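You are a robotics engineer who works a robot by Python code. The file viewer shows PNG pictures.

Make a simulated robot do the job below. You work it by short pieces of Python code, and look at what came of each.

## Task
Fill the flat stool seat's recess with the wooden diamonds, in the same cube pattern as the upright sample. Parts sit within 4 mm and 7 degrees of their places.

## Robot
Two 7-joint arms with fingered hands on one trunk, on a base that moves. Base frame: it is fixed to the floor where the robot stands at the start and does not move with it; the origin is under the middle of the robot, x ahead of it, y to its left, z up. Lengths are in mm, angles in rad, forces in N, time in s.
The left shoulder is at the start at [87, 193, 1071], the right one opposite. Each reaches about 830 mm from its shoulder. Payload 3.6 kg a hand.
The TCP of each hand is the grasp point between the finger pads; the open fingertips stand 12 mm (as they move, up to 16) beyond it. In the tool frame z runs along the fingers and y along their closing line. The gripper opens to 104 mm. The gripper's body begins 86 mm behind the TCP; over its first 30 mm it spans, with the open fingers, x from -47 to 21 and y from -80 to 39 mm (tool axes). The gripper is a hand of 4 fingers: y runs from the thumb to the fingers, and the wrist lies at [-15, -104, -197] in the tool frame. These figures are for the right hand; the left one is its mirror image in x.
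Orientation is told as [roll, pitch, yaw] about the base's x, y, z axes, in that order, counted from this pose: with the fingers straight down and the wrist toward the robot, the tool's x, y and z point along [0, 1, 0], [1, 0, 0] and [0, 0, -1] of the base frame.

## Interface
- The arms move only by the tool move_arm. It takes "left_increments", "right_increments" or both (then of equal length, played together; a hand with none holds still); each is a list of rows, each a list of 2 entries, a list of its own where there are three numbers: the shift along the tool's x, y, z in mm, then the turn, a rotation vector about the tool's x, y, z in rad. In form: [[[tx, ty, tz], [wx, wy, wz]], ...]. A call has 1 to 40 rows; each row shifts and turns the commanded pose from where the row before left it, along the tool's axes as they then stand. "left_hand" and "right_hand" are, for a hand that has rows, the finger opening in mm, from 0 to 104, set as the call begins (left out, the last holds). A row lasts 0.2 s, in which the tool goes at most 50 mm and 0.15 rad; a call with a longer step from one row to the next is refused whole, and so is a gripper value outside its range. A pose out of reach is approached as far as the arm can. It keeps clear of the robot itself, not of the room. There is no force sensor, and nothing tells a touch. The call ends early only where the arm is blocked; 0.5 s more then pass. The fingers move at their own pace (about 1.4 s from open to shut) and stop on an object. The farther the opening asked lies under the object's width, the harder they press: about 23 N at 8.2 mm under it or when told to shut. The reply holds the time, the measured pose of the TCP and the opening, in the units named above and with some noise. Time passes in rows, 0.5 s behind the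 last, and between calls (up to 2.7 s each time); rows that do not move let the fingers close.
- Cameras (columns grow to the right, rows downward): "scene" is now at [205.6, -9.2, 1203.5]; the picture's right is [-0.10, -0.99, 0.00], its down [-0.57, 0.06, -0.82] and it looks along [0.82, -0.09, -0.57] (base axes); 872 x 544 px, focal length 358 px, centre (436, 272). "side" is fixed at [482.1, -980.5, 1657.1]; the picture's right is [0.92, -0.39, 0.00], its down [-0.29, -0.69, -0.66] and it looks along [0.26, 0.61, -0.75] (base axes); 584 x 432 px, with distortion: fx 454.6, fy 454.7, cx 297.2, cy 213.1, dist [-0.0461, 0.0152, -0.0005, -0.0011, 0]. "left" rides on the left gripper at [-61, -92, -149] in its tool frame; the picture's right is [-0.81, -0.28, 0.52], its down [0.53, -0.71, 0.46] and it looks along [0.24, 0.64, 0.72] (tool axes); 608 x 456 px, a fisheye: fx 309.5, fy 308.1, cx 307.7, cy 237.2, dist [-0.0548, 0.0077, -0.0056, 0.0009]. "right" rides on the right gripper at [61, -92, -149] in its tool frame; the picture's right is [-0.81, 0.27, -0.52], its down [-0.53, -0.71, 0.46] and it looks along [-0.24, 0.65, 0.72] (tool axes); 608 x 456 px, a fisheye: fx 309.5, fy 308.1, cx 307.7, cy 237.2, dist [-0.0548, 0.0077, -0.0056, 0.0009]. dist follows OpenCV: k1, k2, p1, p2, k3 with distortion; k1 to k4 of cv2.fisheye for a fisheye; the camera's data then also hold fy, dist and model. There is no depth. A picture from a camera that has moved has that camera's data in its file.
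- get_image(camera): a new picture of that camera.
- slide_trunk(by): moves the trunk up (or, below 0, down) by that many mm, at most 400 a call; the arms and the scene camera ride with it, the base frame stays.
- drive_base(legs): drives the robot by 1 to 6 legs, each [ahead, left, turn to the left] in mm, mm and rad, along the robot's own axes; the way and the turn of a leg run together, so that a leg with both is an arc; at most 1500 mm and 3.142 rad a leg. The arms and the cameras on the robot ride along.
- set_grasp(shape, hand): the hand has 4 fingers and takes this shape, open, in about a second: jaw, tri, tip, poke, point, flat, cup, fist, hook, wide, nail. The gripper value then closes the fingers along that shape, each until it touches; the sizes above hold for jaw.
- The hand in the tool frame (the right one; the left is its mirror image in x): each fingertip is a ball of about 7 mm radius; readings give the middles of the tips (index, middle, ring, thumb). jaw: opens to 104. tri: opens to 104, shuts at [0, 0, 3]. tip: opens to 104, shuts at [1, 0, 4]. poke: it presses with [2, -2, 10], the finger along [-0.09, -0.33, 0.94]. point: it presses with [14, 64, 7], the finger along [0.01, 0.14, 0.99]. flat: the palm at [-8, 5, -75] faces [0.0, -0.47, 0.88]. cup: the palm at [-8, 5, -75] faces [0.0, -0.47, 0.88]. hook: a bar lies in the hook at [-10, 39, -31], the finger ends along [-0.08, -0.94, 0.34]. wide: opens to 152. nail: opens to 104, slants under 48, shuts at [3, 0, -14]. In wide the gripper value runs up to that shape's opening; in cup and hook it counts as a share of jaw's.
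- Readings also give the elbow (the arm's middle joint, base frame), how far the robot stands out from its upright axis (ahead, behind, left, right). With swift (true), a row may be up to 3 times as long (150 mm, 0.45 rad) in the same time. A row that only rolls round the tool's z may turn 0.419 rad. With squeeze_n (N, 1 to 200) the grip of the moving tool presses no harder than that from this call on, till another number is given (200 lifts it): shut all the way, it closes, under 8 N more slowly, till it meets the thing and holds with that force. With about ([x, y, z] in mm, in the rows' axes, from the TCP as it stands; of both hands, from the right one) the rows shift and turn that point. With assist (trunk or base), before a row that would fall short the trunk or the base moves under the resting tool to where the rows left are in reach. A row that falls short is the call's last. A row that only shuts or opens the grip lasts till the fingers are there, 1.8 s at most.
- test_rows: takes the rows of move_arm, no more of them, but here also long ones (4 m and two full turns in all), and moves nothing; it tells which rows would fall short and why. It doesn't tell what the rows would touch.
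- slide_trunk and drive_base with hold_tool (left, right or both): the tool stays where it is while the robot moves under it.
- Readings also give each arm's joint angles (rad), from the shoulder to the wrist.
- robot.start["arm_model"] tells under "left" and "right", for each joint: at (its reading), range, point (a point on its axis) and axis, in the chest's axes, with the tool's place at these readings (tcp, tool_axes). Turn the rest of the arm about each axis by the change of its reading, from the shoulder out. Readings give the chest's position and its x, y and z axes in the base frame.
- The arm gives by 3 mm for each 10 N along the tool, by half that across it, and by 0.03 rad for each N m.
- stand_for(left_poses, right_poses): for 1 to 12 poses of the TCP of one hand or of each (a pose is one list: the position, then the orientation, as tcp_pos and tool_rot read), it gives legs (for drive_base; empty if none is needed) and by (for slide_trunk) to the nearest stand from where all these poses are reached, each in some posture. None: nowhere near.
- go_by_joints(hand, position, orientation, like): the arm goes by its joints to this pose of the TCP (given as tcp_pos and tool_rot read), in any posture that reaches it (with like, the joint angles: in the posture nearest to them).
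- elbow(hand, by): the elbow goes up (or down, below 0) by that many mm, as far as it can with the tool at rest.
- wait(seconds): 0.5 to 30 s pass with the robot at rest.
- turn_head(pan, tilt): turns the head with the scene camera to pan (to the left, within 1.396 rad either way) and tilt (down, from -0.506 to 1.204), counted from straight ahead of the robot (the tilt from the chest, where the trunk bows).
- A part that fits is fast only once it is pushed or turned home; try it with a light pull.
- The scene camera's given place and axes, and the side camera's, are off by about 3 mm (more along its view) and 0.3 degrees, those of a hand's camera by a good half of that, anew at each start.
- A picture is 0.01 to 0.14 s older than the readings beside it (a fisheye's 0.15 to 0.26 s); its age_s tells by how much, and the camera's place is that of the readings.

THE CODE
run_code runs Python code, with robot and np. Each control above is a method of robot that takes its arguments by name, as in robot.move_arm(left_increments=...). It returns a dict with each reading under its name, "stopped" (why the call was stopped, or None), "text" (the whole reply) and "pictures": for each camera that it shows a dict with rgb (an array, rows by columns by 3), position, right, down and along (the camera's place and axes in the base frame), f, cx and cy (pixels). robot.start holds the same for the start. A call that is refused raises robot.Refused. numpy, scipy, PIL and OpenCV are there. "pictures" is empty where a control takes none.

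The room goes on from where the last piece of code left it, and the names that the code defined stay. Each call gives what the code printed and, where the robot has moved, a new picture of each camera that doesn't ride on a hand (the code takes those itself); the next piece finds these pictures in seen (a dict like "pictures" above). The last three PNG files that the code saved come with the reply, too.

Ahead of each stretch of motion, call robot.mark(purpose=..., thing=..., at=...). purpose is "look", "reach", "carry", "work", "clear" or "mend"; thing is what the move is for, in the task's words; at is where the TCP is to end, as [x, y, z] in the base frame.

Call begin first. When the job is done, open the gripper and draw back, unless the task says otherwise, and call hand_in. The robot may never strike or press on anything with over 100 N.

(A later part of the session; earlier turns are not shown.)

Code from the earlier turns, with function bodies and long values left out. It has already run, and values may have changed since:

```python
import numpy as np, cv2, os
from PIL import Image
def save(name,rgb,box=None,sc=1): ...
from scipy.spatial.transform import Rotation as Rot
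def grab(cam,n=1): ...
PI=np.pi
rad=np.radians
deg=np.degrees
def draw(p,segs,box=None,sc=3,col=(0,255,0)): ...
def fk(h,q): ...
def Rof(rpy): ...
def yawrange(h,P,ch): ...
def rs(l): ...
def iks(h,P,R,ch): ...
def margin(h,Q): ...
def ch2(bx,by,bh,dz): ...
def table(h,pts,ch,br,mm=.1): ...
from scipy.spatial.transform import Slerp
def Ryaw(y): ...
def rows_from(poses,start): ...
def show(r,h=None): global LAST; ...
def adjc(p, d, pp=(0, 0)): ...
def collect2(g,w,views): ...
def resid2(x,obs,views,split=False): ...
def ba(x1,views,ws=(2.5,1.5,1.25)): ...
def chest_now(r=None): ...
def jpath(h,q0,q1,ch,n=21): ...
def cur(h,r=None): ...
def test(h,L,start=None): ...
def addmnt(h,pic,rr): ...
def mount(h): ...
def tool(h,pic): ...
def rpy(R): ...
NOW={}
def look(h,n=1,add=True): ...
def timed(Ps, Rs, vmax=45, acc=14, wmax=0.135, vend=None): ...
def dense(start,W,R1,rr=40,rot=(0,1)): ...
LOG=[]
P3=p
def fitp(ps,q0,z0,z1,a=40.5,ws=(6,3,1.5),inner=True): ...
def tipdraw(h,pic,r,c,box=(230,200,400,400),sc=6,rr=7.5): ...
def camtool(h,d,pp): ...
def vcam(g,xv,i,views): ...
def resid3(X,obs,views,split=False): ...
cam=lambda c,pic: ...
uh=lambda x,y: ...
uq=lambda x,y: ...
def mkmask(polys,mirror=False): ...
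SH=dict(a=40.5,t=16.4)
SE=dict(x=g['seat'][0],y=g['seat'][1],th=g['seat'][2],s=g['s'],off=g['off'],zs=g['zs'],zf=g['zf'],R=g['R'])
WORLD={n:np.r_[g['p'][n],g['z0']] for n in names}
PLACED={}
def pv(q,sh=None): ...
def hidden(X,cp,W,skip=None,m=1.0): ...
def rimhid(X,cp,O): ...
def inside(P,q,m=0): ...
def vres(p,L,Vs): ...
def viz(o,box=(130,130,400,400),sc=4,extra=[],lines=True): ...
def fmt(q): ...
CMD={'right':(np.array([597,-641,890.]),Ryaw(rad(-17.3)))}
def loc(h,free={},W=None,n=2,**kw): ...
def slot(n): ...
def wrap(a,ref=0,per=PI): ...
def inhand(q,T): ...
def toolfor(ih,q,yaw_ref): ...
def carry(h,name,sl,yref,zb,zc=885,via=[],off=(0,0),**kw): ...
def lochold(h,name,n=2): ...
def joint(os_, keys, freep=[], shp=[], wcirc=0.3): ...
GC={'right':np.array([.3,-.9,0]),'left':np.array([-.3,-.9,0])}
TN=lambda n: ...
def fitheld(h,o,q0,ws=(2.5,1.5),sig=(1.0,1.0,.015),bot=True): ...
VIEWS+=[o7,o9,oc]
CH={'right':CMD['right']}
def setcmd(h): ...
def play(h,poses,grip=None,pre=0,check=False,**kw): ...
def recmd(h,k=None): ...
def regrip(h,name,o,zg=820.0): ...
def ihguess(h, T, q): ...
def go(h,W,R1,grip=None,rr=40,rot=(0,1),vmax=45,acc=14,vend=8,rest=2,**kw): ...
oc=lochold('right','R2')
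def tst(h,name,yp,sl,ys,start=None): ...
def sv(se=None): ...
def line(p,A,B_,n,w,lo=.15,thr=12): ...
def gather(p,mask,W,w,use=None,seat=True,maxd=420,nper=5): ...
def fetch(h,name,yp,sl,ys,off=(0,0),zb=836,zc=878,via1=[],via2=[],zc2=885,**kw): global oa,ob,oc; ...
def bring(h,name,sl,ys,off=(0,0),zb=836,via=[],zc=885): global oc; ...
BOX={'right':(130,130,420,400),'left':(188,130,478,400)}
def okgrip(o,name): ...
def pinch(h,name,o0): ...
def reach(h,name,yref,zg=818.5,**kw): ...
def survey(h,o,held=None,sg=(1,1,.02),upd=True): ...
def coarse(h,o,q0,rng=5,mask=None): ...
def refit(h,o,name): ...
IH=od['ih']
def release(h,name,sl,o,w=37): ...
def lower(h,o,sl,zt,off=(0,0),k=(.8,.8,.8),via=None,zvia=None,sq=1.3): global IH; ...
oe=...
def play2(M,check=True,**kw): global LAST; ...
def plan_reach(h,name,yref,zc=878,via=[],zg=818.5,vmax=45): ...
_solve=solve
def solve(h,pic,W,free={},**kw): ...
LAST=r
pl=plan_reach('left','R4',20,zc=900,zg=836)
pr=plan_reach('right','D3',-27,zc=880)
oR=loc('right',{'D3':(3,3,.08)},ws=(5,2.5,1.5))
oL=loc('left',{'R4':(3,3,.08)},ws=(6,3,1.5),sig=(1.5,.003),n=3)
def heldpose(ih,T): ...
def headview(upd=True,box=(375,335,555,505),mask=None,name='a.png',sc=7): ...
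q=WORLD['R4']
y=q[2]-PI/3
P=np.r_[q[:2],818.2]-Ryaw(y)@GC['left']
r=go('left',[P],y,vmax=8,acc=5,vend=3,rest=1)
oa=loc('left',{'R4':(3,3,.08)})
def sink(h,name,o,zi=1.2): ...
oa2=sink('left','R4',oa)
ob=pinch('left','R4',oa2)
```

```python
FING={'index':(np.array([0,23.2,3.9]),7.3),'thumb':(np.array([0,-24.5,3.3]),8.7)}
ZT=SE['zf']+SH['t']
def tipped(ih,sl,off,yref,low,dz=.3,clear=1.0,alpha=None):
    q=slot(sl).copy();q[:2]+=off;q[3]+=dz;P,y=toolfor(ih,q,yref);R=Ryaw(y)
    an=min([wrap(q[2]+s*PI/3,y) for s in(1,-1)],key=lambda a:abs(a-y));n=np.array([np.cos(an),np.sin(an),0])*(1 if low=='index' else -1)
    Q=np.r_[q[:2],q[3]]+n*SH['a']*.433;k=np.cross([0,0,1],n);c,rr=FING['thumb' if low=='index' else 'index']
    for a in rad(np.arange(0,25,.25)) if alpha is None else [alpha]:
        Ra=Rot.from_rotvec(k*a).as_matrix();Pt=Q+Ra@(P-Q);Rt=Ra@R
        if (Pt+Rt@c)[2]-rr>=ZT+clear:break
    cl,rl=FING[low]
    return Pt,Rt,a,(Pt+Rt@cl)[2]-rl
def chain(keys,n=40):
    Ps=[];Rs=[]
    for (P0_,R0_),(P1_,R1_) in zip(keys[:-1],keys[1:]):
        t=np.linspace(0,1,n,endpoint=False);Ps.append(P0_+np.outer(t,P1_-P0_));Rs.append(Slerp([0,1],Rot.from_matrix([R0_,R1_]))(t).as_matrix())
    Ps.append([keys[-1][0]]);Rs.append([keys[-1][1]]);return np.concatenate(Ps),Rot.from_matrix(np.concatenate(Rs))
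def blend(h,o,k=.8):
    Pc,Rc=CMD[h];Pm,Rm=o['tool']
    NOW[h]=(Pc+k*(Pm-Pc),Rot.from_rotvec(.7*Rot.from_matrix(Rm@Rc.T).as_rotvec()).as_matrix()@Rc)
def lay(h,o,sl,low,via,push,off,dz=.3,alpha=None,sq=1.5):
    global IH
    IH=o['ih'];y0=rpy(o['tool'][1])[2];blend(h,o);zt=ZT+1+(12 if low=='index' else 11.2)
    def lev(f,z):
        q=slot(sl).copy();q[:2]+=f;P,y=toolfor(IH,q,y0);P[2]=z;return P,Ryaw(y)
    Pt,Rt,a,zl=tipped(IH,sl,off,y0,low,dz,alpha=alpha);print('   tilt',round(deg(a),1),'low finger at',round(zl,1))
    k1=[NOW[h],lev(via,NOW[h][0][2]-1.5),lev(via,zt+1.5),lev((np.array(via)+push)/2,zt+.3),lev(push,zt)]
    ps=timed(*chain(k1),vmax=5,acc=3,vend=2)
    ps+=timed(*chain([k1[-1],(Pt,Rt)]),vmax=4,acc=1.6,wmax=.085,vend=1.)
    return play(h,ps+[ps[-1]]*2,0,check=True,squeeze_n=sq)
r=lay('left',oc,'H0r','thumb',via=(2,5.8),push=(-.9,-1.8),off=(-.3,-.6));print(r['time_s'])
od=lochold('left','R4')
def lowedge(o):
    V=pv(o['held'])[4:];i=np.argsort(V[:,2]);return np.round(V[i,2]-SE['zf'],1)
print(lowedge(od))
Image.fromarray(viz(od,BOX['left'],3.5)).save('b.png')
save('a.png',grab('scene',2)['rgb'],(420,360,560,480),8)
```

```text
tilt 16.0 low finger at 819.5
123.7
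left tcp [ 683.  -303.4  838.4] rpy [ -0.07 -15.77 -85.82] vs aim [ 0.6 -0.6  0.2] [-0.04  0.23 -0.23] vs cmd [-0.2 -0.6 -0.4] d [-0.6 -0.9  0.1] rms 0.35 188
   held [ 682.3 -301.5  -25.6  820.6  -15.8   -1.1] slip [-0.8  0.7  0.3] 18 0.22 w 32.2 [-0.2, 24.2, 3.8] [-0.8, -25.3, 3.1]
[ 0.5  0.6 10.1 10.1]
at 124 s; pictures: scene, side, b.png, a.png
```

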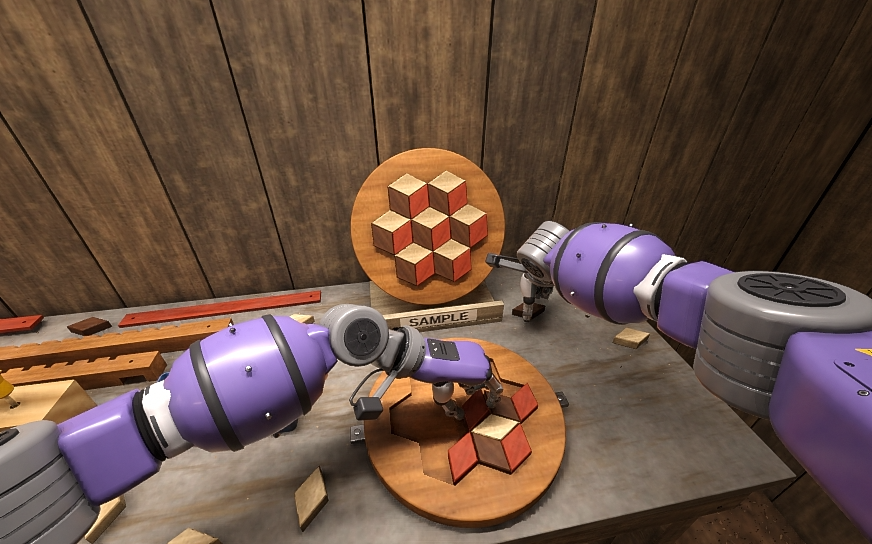

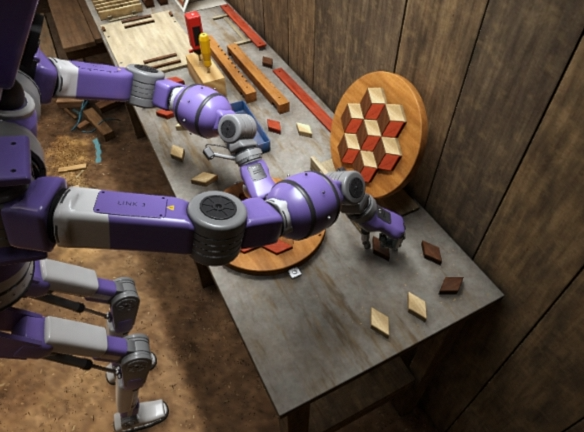

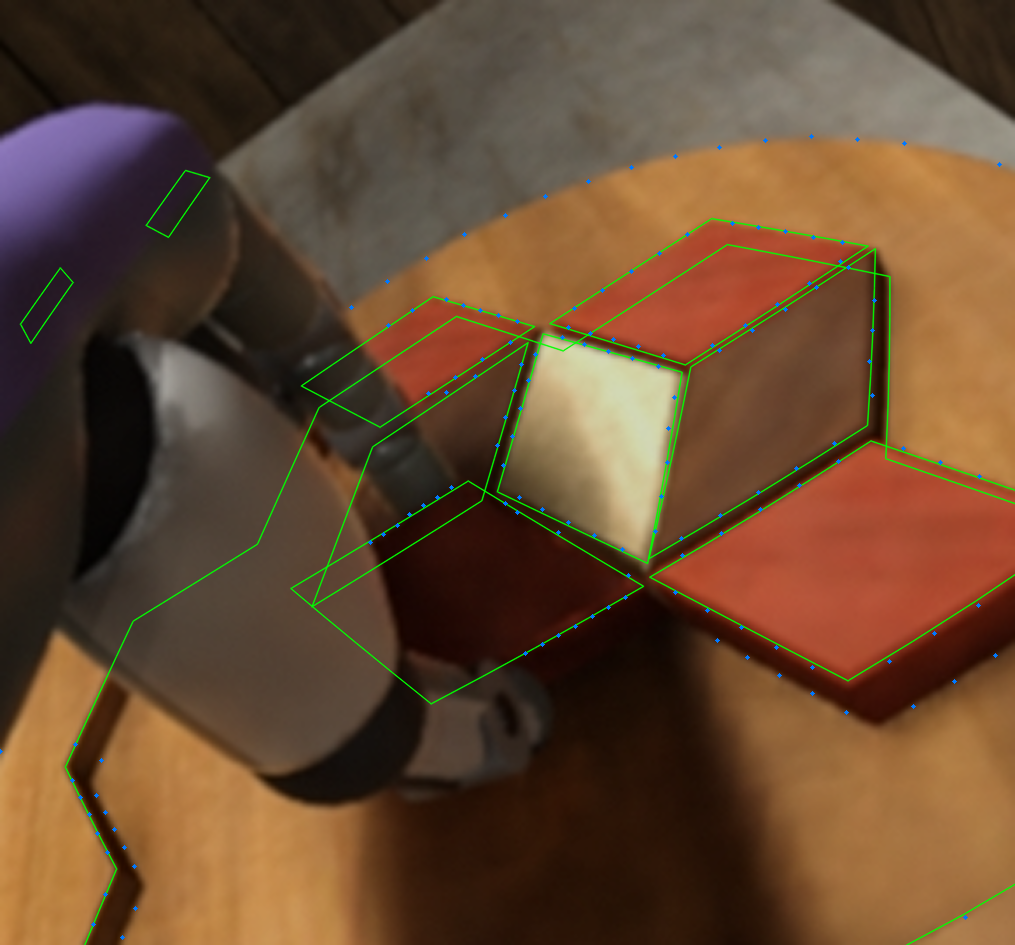

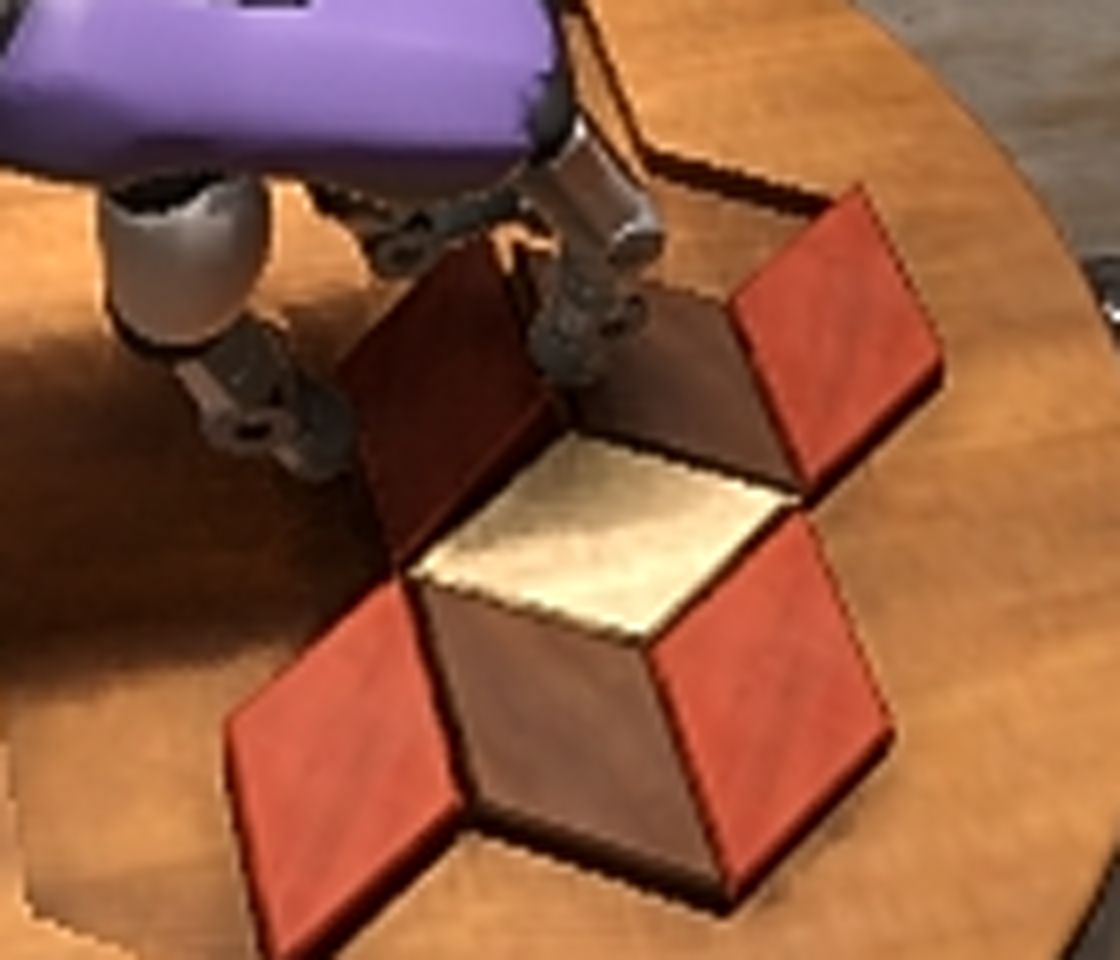

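```python
def flatpose(q):
    if len(q)<5 or np.hypot(q[4],q[5])<.05:return np.r_[q[:3],SE['zf']]
    V=pv(q)[4:];i=np.argsort(V[:,2])[:2];F=pv(np.r_[q[:3],0])[4:]
    return np.r_[q[:2]+(V[i].mean(0)-F[i].mean(0))[:2],q[2],SE['zf']]
def absorb(o,k=.6):
    for n in PLACED:
        if n in o['W']:WORLD[n][:3]+=k*(o['W'][n][:3]-WORLD[n][:3])
def release(h,name,sl,o,w=38):
    P=NOW[h][0];robot.mark(purpose='clear',thing=TN(name),at=[round(float(P[0]),1),round(float(P[1]),1),878.])
    absorb(o,1)
    r=play(h,[],w,pre=1)
    W=dict(WORLD);q0=flatpose(o['held']);W[name]=q0
    o2=loc(h,{},W,n=3,use=list(WORLD));qh,k,e=refit(h,o2,name);absorb(o2)
    WORLD[name]=qh;PLACED[name]=sl;VIEWS.append(o2);s=slot(sl);d=np.r_[qh[:2]-q0[:2],0]@o2['tool'][1]
    print('   released',name,sl,fmt(qh),k,round(e,2),'err',np.round(qh[:2]-s[:2],1),round(deg(wrap(qh[2]-s[2])),1),'moved (tool x,y)',np.round(d[:2],1),r[h+'_width'],r[h+'_fingertips'][0],r[h+'_fingertips'][3])
    print('   ',{PLACED[n]:np.round(WORLD[n][:2]-slot(PLACED[n])[:2],1).tolist() for n in PLACED})
    Image.fromarray(viz(o2,BOX[h],3)).save('c.png');recmd(h)
    return o2
print(flatpose(od['held'])[:2]-slot('H0r')[:2])
oe=release('left','R4','H0r',od)
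save('a.png',grab('scene',2)['rgb'],(420,360,560,480),8)
```

```text
[-0.53228796 -0.51113235]
left tcp [ 682.9 -303.7  838.7] rpy [ -0.06 -15.8  -85.79] vs aim [-0.1 -0.3  0.4] [ 0.   -0.02  0.03] vs cmd [-0.3 -0.9 -0.1] d [-0.7 -1.   0.4] rms 0.3 172 {'seat': 69} {}
   released R4 H0r [ 680.6 -306.2  -25.3  815.9] 24 0.14 err [-2.5 -0.1] 0.4 moved (tool x,y) [-2.  -0.5] 38.0 [0.3, 25.0, 4.4] [-0.6, -28.2, 2.8]
    {'NRr': [-0.5, -0.5], 'NRd': [-0.7, -0.4], 'NLr': [0.1, 1.7], 'NRl': [-0.6, 0.5], 'Rd': [2.2, 2.2], 'Rr': [0.5, -1.2], 'H0r': [-2.5, -0.1]}
at 125 s; pictures: scene, side, c.png, a.png
```

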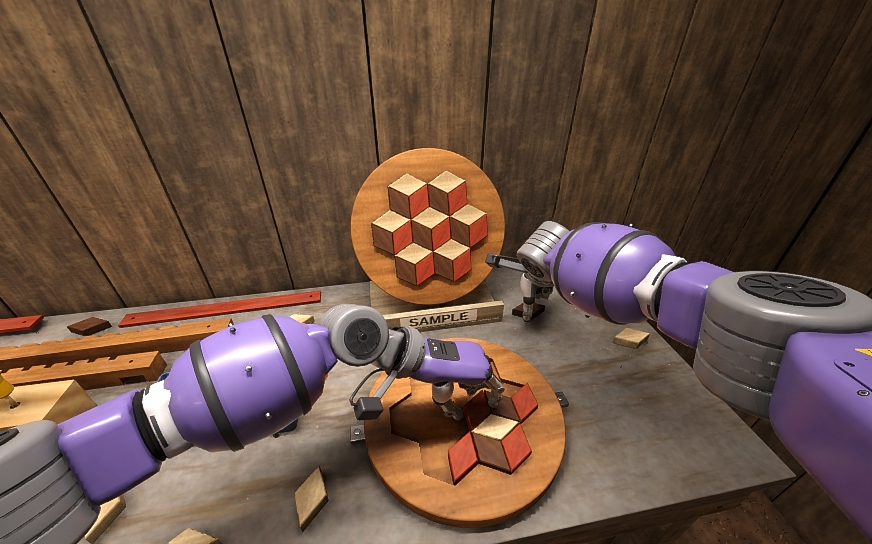

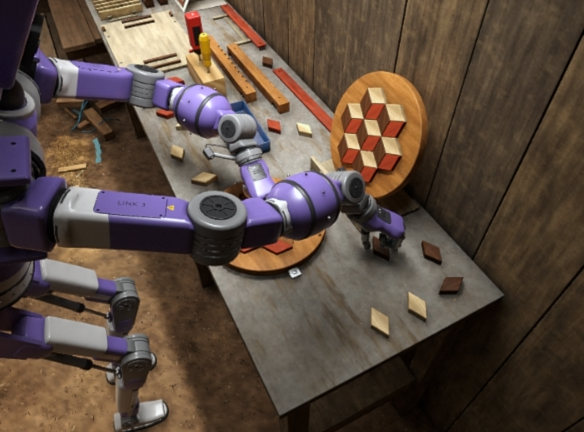

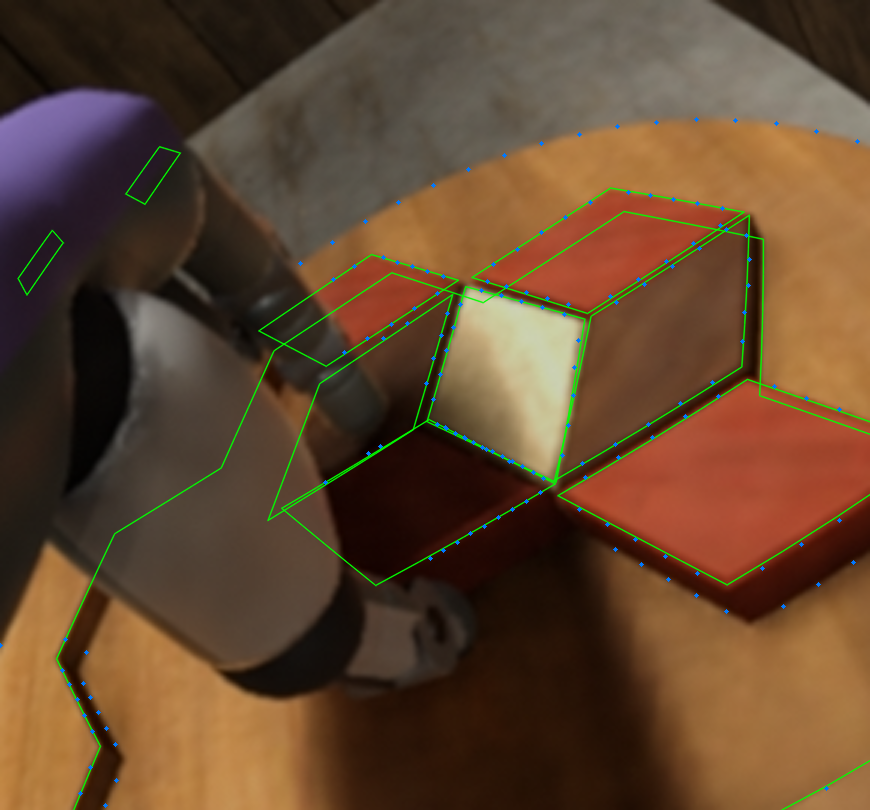

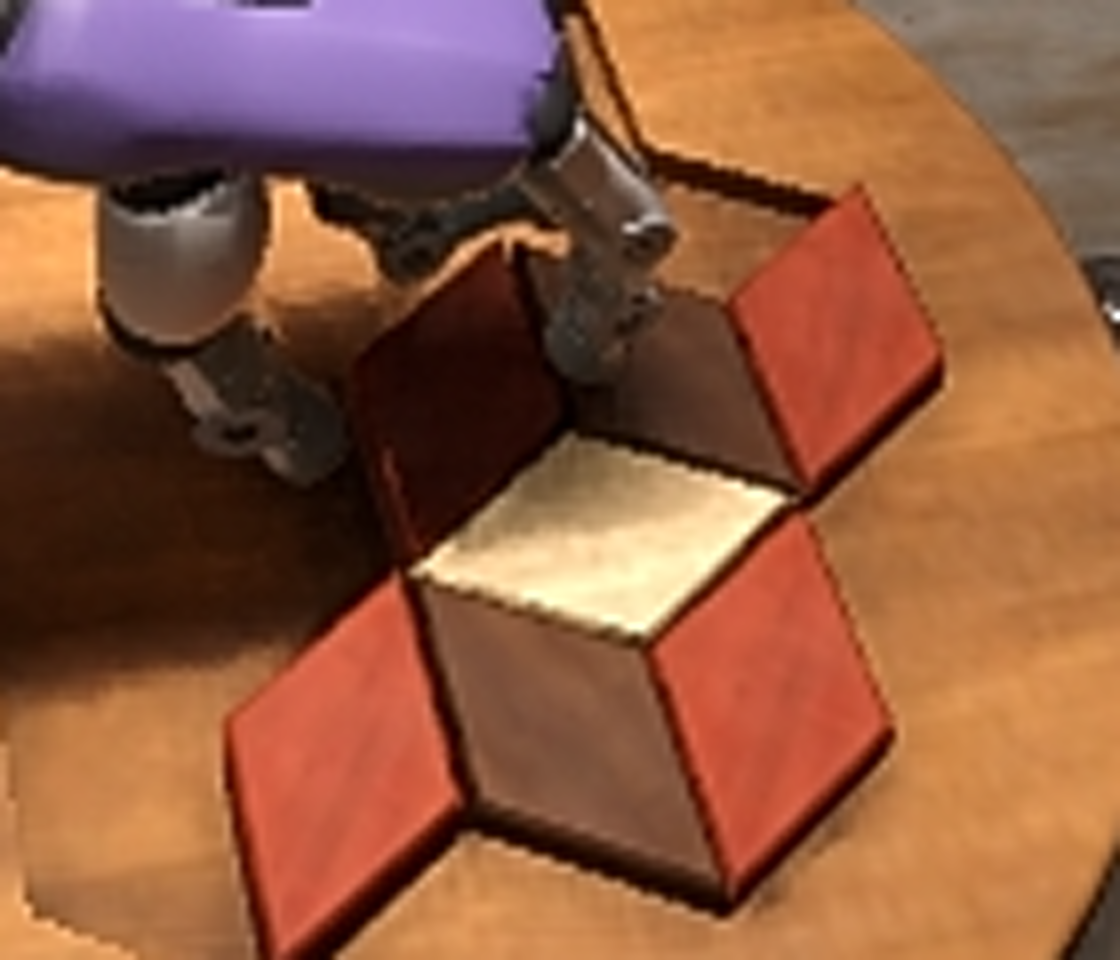

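```python
WORLD['R4'][:3]=slot('H0r')[:3]+[-.6,-.4,0];WORLD['D4'][:3]=slot('Rd')[:3]+[2,.3,0]
def headview(upd=1.,box=(375,335,555,505),mask=None,name='a.png',sc=6,quiet=False):
    ps=grab('scene',3);o=_solve('scene',ps,WORLD,{n:(2,2,.04) for n in PLACED},maxd=700,ws=(2,1.5,1.25),mask=mask,use=list(PLACED))
    out=[]
    for n in PLACED:
        q=o['W'][n];s=slot(PLACED[n]);out.append('%s %s %.1f (%d,%.2f)'%(PLACED[n],np.round(q[:2]-s[:2],1),deg(wrap(q[2]-s[2])),o['cnt'][n],o['prms'][n]))
        if upd and o['cnt'][n]>=10:WORLD[n][:3]+=upd*(q[:3]-WORLD[n][:3])
    print('   head:','; '.join(out))
    Image.fromarray(draw(o['c'],[],box,sc)).save(name);return o
def take(h,name,yp,zc=882,grip=46,via=[],head=True,**kw):
    global oa,ob
    oa=reach(h,name,yp,zc=zc,via=via,grip=grip,zg=818.2,**kw)
    if head:headview()
    return grasp(h,name,oa)
def grasp(h,name,oa):
    global ob
    ih=inhand(oa['W'][name],oa['tool'])[0];o=oa
    good=abs(ih[0])<6 and abs(ih[1]+.9)<4 and -2<ih[2]<5.5 and oa['prms'][name]<.55 and oa['cnt'][name]>=8
    if not good:
        Image.fromarray(viz(oa,BOX[h],4)).save('c.png');print('grip pose needs a look',ih);return False
    if not okgrip(oa,name):o=sink(h,name,oa)
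    WORLD[name]=oa['W'][name];ob=pinch(h,name,o)
    if not ob['ok']:
        Image.fromarray(viz(ob,BOX[h],4)).save('c.png');print('pinch needs a look')
    return ob['ok']
NOW['left']=oe['tool']
print(take('left','D6',-52))
```

```text
left tcp [596.  331.2 816.8] rpy [ -0.06  -0.09 -52.25] vs aim [-1.8 -1.6 -1.4] [-0.06 -0.09 -0.03] vs cmd [-1.8 -1.6 -1.4] d [-1.9 -0.5 -0.5] rms 0.34 123 {'D6': 10, 'seat': 0} {'D6': 0.33}
   piece [597.4 333.    9.2 800.6] map [597.3 333.4   7.8 800.6] in tool [ 2.2 -0.5 -0.2] elbow [308.6, 293.8, 1126.2] [1.155, 1.443, -1.068, 1.103, 2.375, -1.091, -1.613]
   head: NRr [-0.1 -0.8] -0.5 (20,0.14); NRd [ 0.6 -0.3] -1.7 (15,0.26); NLr [0.9 1.2] -0.2 (25,0.15); NRl [-0.   0.5] 1.5 (20,0.09); Rd [ 0.9 -0.6] 0.1 (20,0.42); Rr [ 0.4 -1.6] 0.1 (20,0.28); H0r [ 1.6 -0.4] 0.8 (24,0.15)
left tcp [596.5 331.3 817. ] rpy [ -0.04  -0.08 -52.27] vs aim [0.5 0.1 0.2] [ 0.01  0.   -0.02] vs cmd [-1.3 -1.5 -1.2] d [-1.4 -0.5 -0.5] rms 0.34 115 {'seat': 0} {}
   pinched 33.3 [597.1 333.4   9.2 800.6] [597.4 333.3   8.8 800.6] 29 0.36 in tool [ 1.9 -1.  -0. ] [-0.8, 23.2, 4.7] [0.4, -23.8, 2.9]
True
at 131 s; pictures: scene, side, a.png
```

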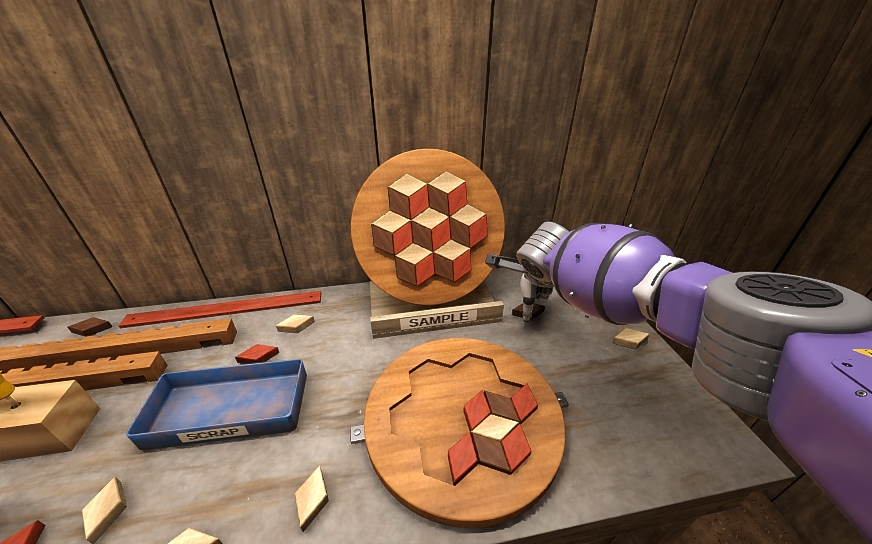

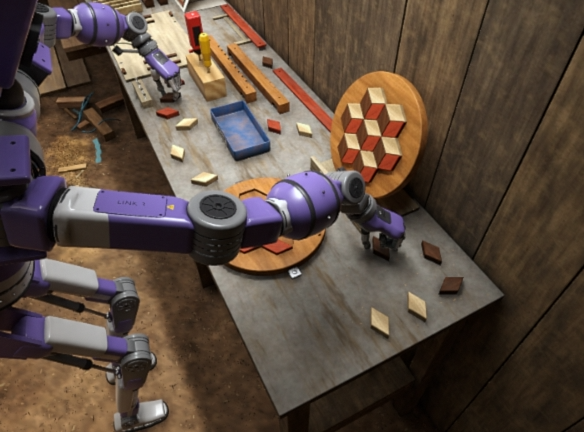

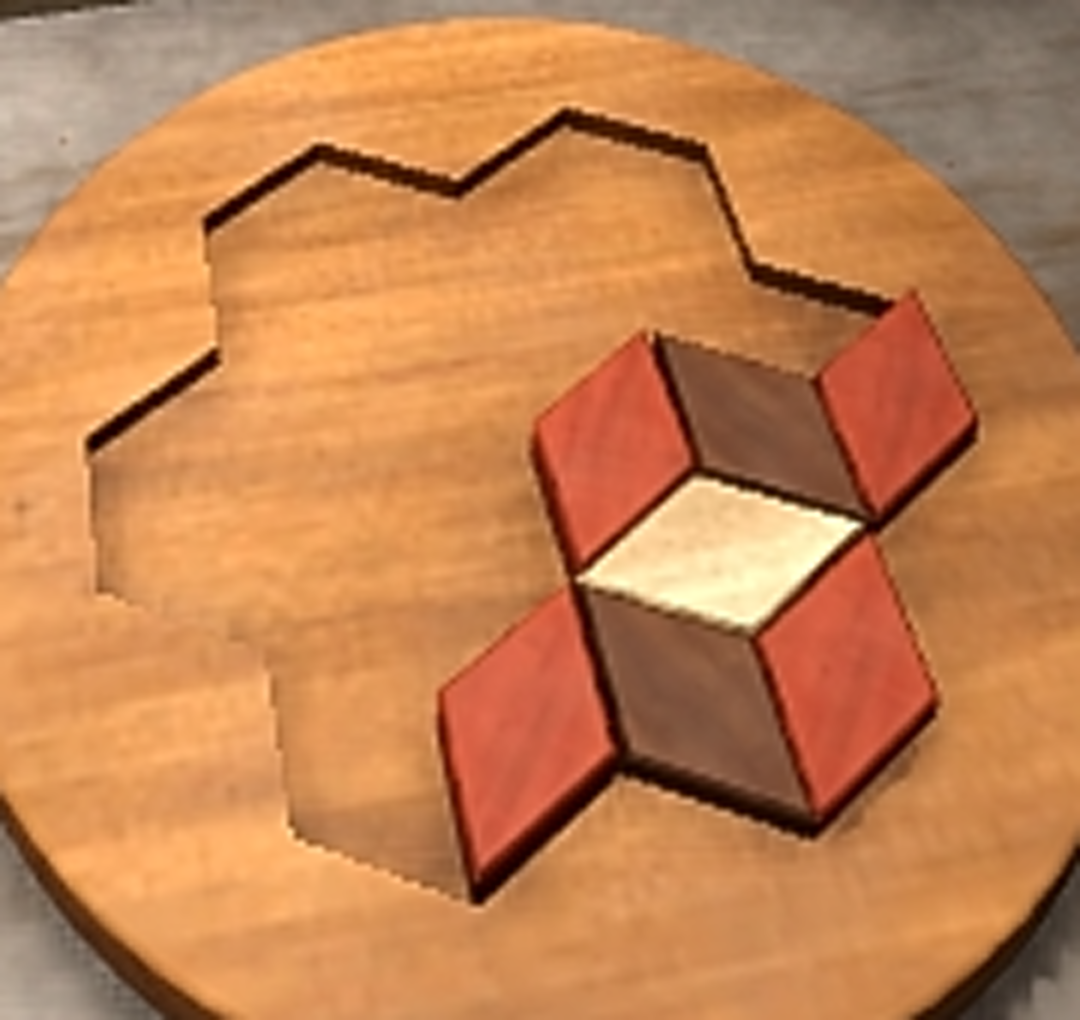

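```python
bring('left','D6','NLd',-26,off=(1.8,3.),zc=888)
```

```text
elbow [477.8, 95.5, 976.7] [1.316, 0.438, -1.213, 2.136, 0.447, -1.52, 0.93]
left tcp [ 618.1 -237.4  854.6] rpy [ -0.01  -0.1  -26.97] vs aim [1.4 0.  2.2] [-0.01 -0.1  -0.18] vs cmd [1.4 0.  2.2] d [ 0.4  0.3 -1. ] rms 0.31 264
   held [ 618.1 -234.8   34.8  838.2    0.    -0. ] slip [-0.   0.4  0.7] 24 0.39 w 31.8 [-0.8, 23.2, 4.7] [0.2, -22.9, 2.4]
   hover err [3.2 3.4] 0.5
at 136 s; pictures: scene, side, b.png
```

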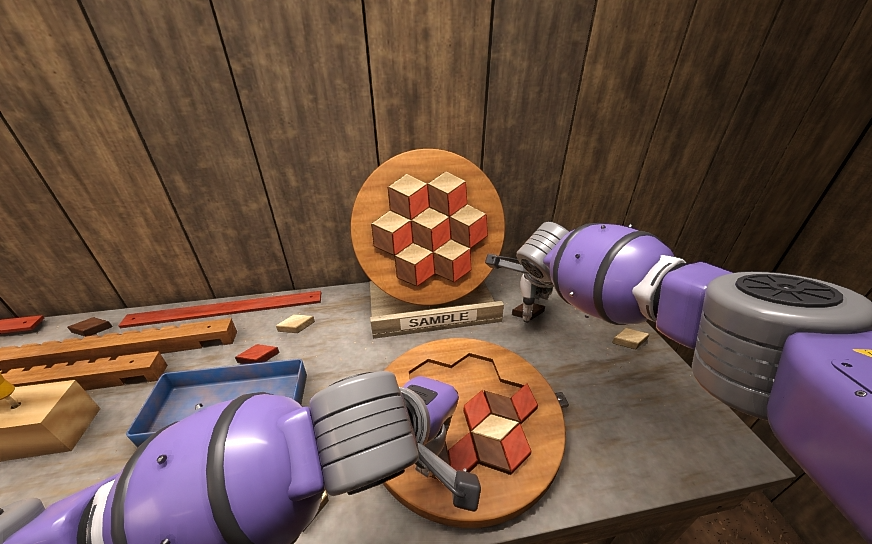

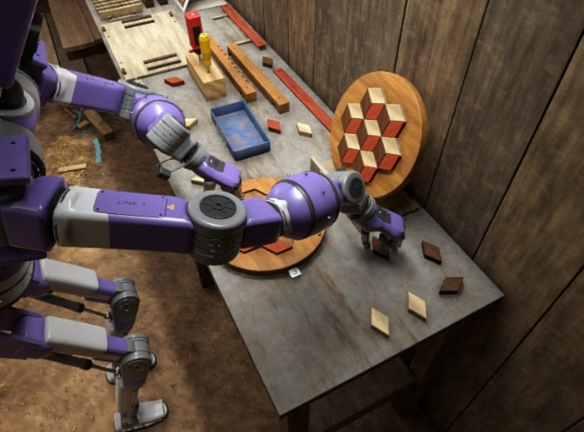

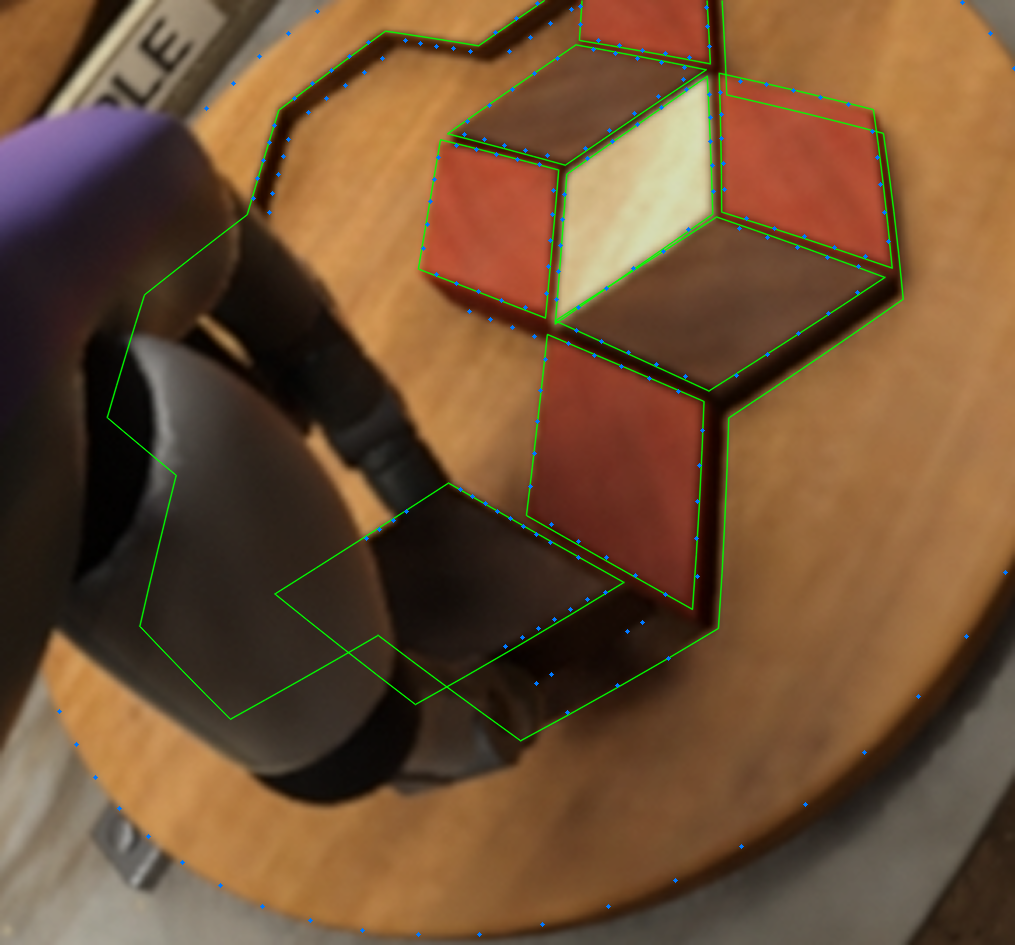

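```python
_fitheld=fitheld
def lochold(h,name,n=2,sig=(.45,.45,.007)):
    exp=NOW[h];p=look(h,n);W=dict(WORLD);W[name]=heldpose(IH,p['tool'])
    o=solve(h,p,W,use=[k for k in WORLD]);o['pic']=p;NOW[h]=o['tool']
    q0=heldpose(IH,o['tool']);qh,L,e=fitheld(h,o,q0,sig=sig);o['W'][name]=qh;o['L']=o['L']+L;o['held']=qh;o['ih']=inhand(qh,o['tool'])
    er=rpy(o['tool'][1])-rpy(exp[1]);ft=LAST[h+'_fingertips'];o['holding']=ft[0][1]-ft[3][1]>44 and e<.6 and len(L)>8
    print(h,'tcp',np.round(o['tool'][0],1),'rpy',np.round(deg(rpy(o['tool'][1])),2),'vs aim',np.round(o['tool'][0]-exp[0],1),np.round(deg(er),2),'d',np.round(o['d'][:3],1),'rms',round(o['rms'],2),len(o['L']))
    print('   held',fmt(qh),'slip',fmt(qh-q0)[:3],len(L),round(e,2),'w',LAST[h+'_width'],ft[0],ft[3])
    return o
def finish(h,name,sl,off,tol=1.6,zmax=2.5,w=38):
    global od,oe
    od=lochold(h,name);f=flatpose(od['held']);s=slot(sl);le=lowedge(od);print('   would land',np.round(f[:2]-s[:2],1),round(deg(wrap(f[2]-s[2])),1),'corners',le)
    if od['holding'] and np.linalg.norm(f[:2]-s[:2]-off)<tol and le[0]<zmax and le[0]>-1.5: oe=release(h,name,sl,od,w);return True
    Image.fromarray(viz(od,BOX[h],3.5)).save('b.png');print('needs a look');return False
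r=lower('left',oc,'NLd',836.6,off=(.2,-.7),via=(1.8,2.8),zvia=842.3)
finish('left','D6','NLd',(.2,-.7),zmax=5.5,w=40)
```

```text
left tcp [ 615.3 -241.9  836.5] rpy [ -0.11  -0.08 -27.4 ] vs aim [ 0.2 -0.3 -0.1] [-0.11 -0.08  0.05] d [-0.7  0.6 -0.3] rms 0.33 244
   held [ 615.5 -240.3   34.4  820.    -0.1    0. ] slip [ 0.3 -1.1  0. ] 19 0.48 w 29.9 [0.3, 24.7, 4.1] [-0.2, -23.7, 3.1]
   would land [ 0.6 -2. ] 0.1 corners [4.1 4.1 4.1 4.2]
left tcp [ 615.6 -242.4  836. ] rpy [ -0.14  -0.04 -27.38] vs aim [ 0.4 -0.5 -0.4] [-0.02  0.03  0.02] vs cmd [ 1.5 -0.8  0.9] d [-0.8  0.5 -0.5] rms 0.33 225 {'seat': 83} {}
   released D6 NLd [ 617.9 -240.9   33.9  815.9] 22 0.42 err [ 3.  -2.6] -0.4 moved (tool x,y) [0.6 2.4] 38.7 [0.8, 28.4, 5.0] [0.0, -28.0, 2.8]
    {'NRr': [-0.0, -0.8], 'NRd': [1.0, -0.7], 'NLr': [0.8, -0.7], 'NRl': [0.6, -0.4], 'Rd': [1.1, -1.1], 'Rr': [1.8, -1.5], 'H0r': [1.8, -0.4], 'NLd': [3.0, -2.6]}
at 139 s; pictures: scene, side, c.png
```

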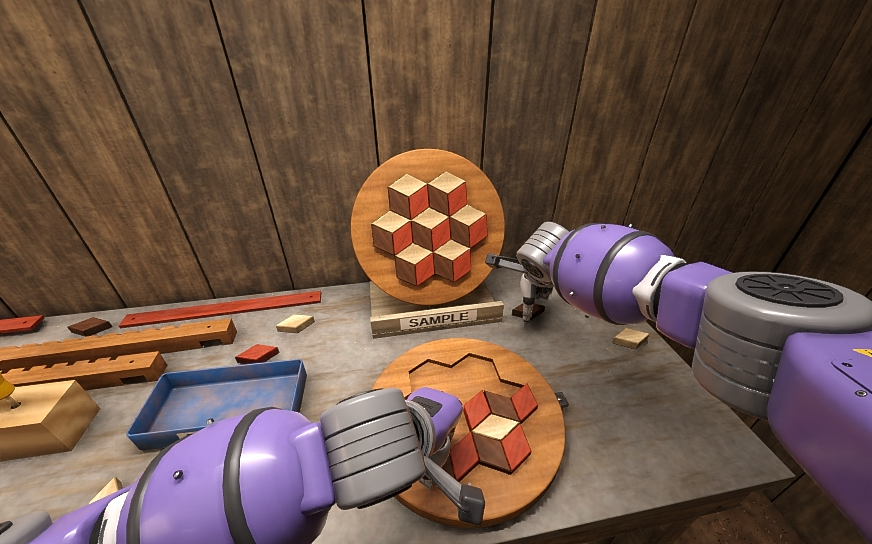

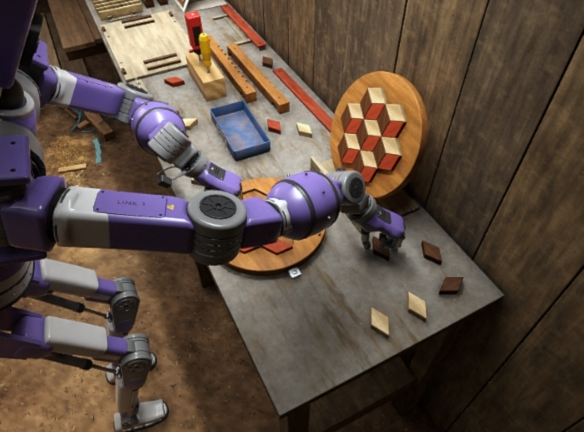

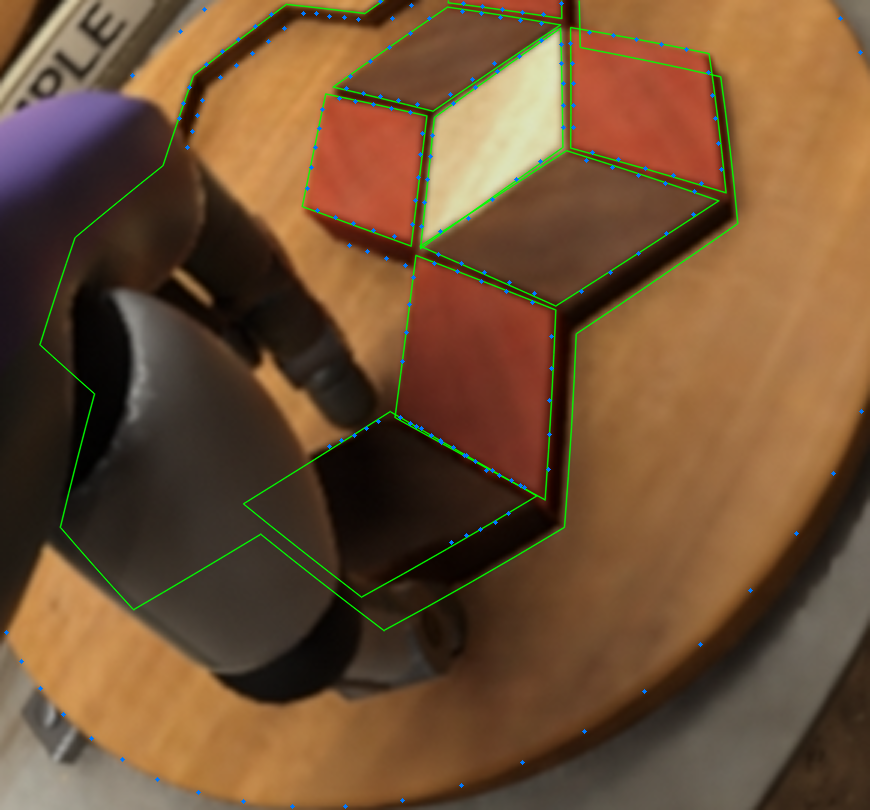

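```python
WORLD['D6'][:3]=slot('NLd')[:3]+[2,-1.5,0]
NOW['left']=oe['tool']
print(take('left','L5',-22,zc=878))
```

```text
left tcp [557.1  50.7 818.6] rpy [  0.05  -0.15 -21.12] vs aim [ 0.3 -2.5  0.4] [ 0.05 -0.15 -0.  ] vs cmd [ 0.3 -2.5  0.4] d [-0.3 -1.6 -0.2] rms 0.32 133 {'L5': 15, 'seat': 37} {'L5': 0.2}
   piece [556.2  53.   99.  800.6] map [556.1  53.5  98.9 800.6] in tool [ 1.8 -1.7  1.6] elbow [290.1, 298.8, 1134.4] [0.918, 1.517, -1.045, 2.374, 0.531, -0.7, 0.899]
   head: NRr [-0.1 -1. ] -0.6 (20,0.16); NRd [ 1.  -0.8] -2.4 (15,0.33); NLr [ 1.1 -1.1] 0.5 (20,0.37); NRl [ 0.3 -0.4] 1.1 (20,0.10); Rd [ 0.7 -1. ] -0.3 (20,0.44); Rr [ 1.  -1.6] 0.3 (19,0.27); H0r [ 1.7 -0.4] 1.2 (24,0.16); NLd [ 3.8 -0.4] -0.2 (13,0.39)
left tcp [557.6  51.2 818.1] rpy [  0.06  -0.18 -21.11] vs aim [ 0.4  0.5 -0.4] [ 0.01 -0.03  0.01] vs cmd [ 0.7 -2.  -0.1] d [ 0.1 -1.  -0.8] rms 0.29 118 {'seat': 38} {}
   pinched 32.8 [556.9  52.7  99.  800.6] [556.8  53.   99.7 800.6] 38 0.2 in tool [ 1.4 -1.4  1.1] [-0.1, 23.1, 4.0] [0.1, -24.2, 3.6]
True
at 144 s; pictures: scene, side, a.png
```

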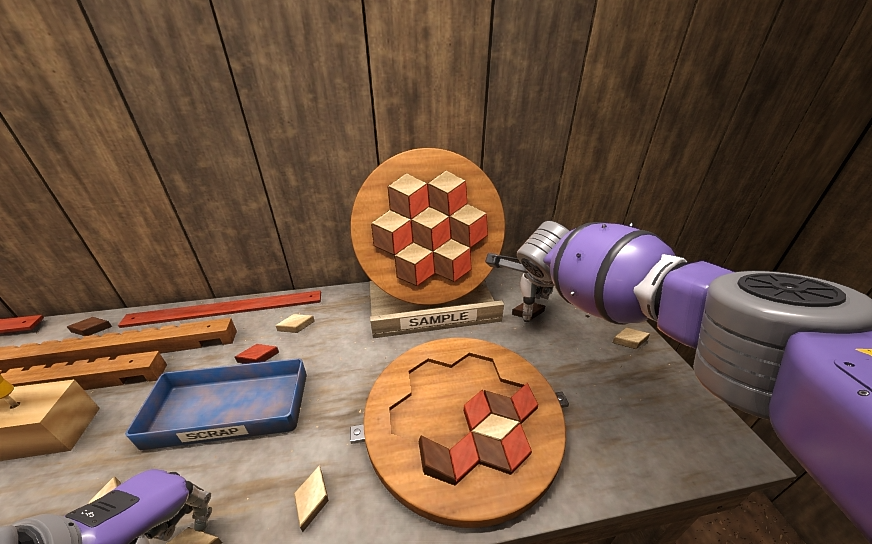

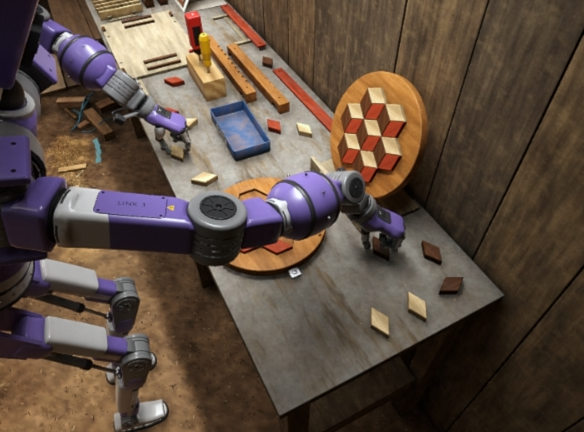

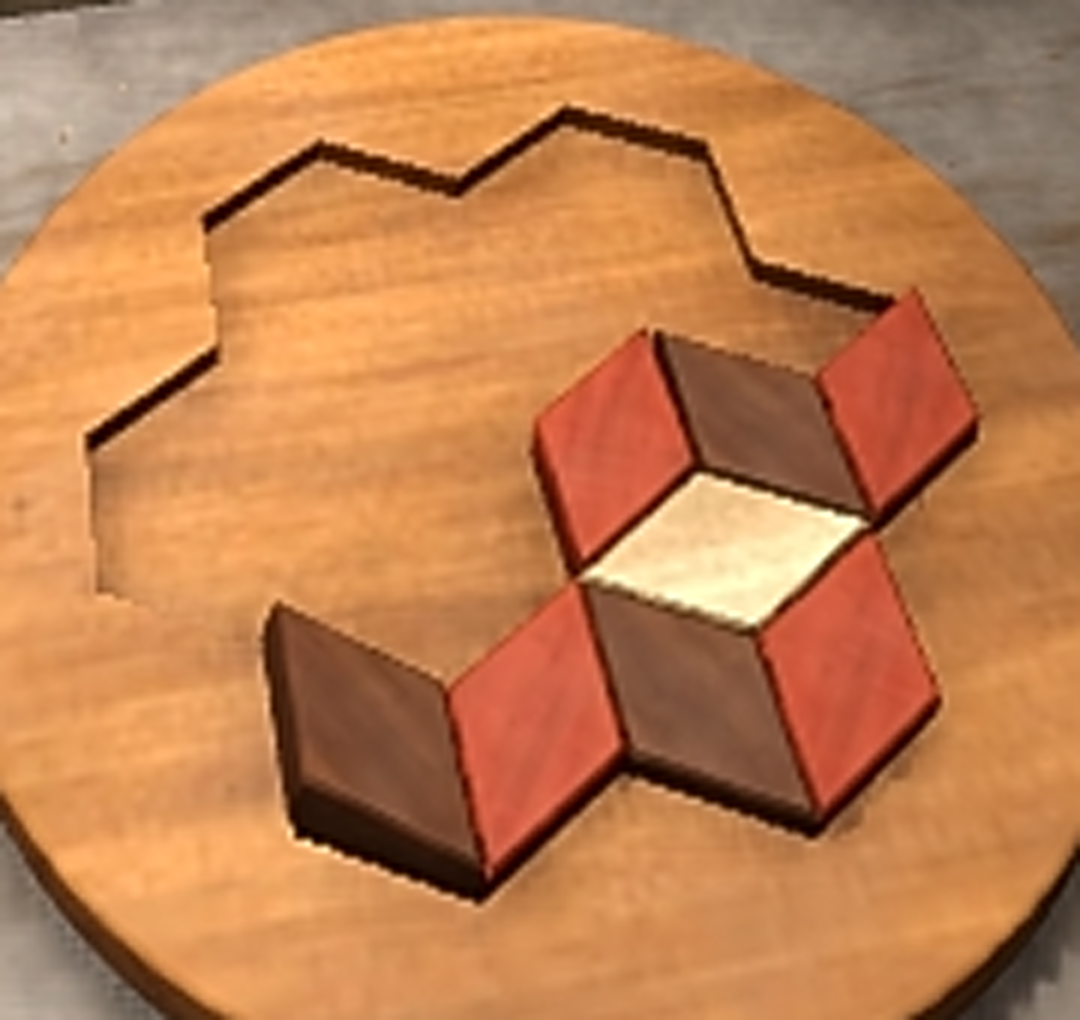

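```python
ps=grab('scene',6);W=dict(WORLD);W['D6']=np.r_[slot('NLd')[:3]+[2,-1,0],SE['zf']+3,.12,0]
oh=_solve('scene',ps,W,{'D6':(2,2,.04,3,.12,.12)},maxd=700,ws=(2,1.5,1.25),use=list(PLACED),sig=(1,.002))
print(fmt(oh['W']['D6']),fmt(slot('NLd')),oh['prms'],np.round(pv(oh['W']['D6'])[4:]-[0,0,SE['zf']],1),np.round(pv(slot('NLd'))[4:],1))
Image.fromarray(np.hstack([viz(oh,(410,420,490,495),10),draw(oh['c'],[],(410,420,490,495),10)])).save('a.png')
a=np.clip((P3['rgb']/255.)**.7*255,0,255).astype(np.uint8);save('b.png',a,(95,185,285,315),8)
pl=grab('left',3);save('c.png',pl['rgb'],(300,0,608,330),4)
```

```text
[ 616.6 -241.    35.3  821.3   13.6    1.9] [ 614.9 -238.3   34.3  815.9] {'D6': 0.28} [[ 644.7 -217.3    9.7]
 [ 604.5 -221.1   10.1]
 [ 587.4 -256.9    2.1]
 [ 627.7 -253.1    1.6]] [[ 643.8 -218.5  815.9]
 [ 603.5 -221.6  815.9]
 [ 585.9 -258.   815.9]
 [ 626.3 -255.   815.9]]
at 144 s; pictures: a.png, b.png, c.png
```

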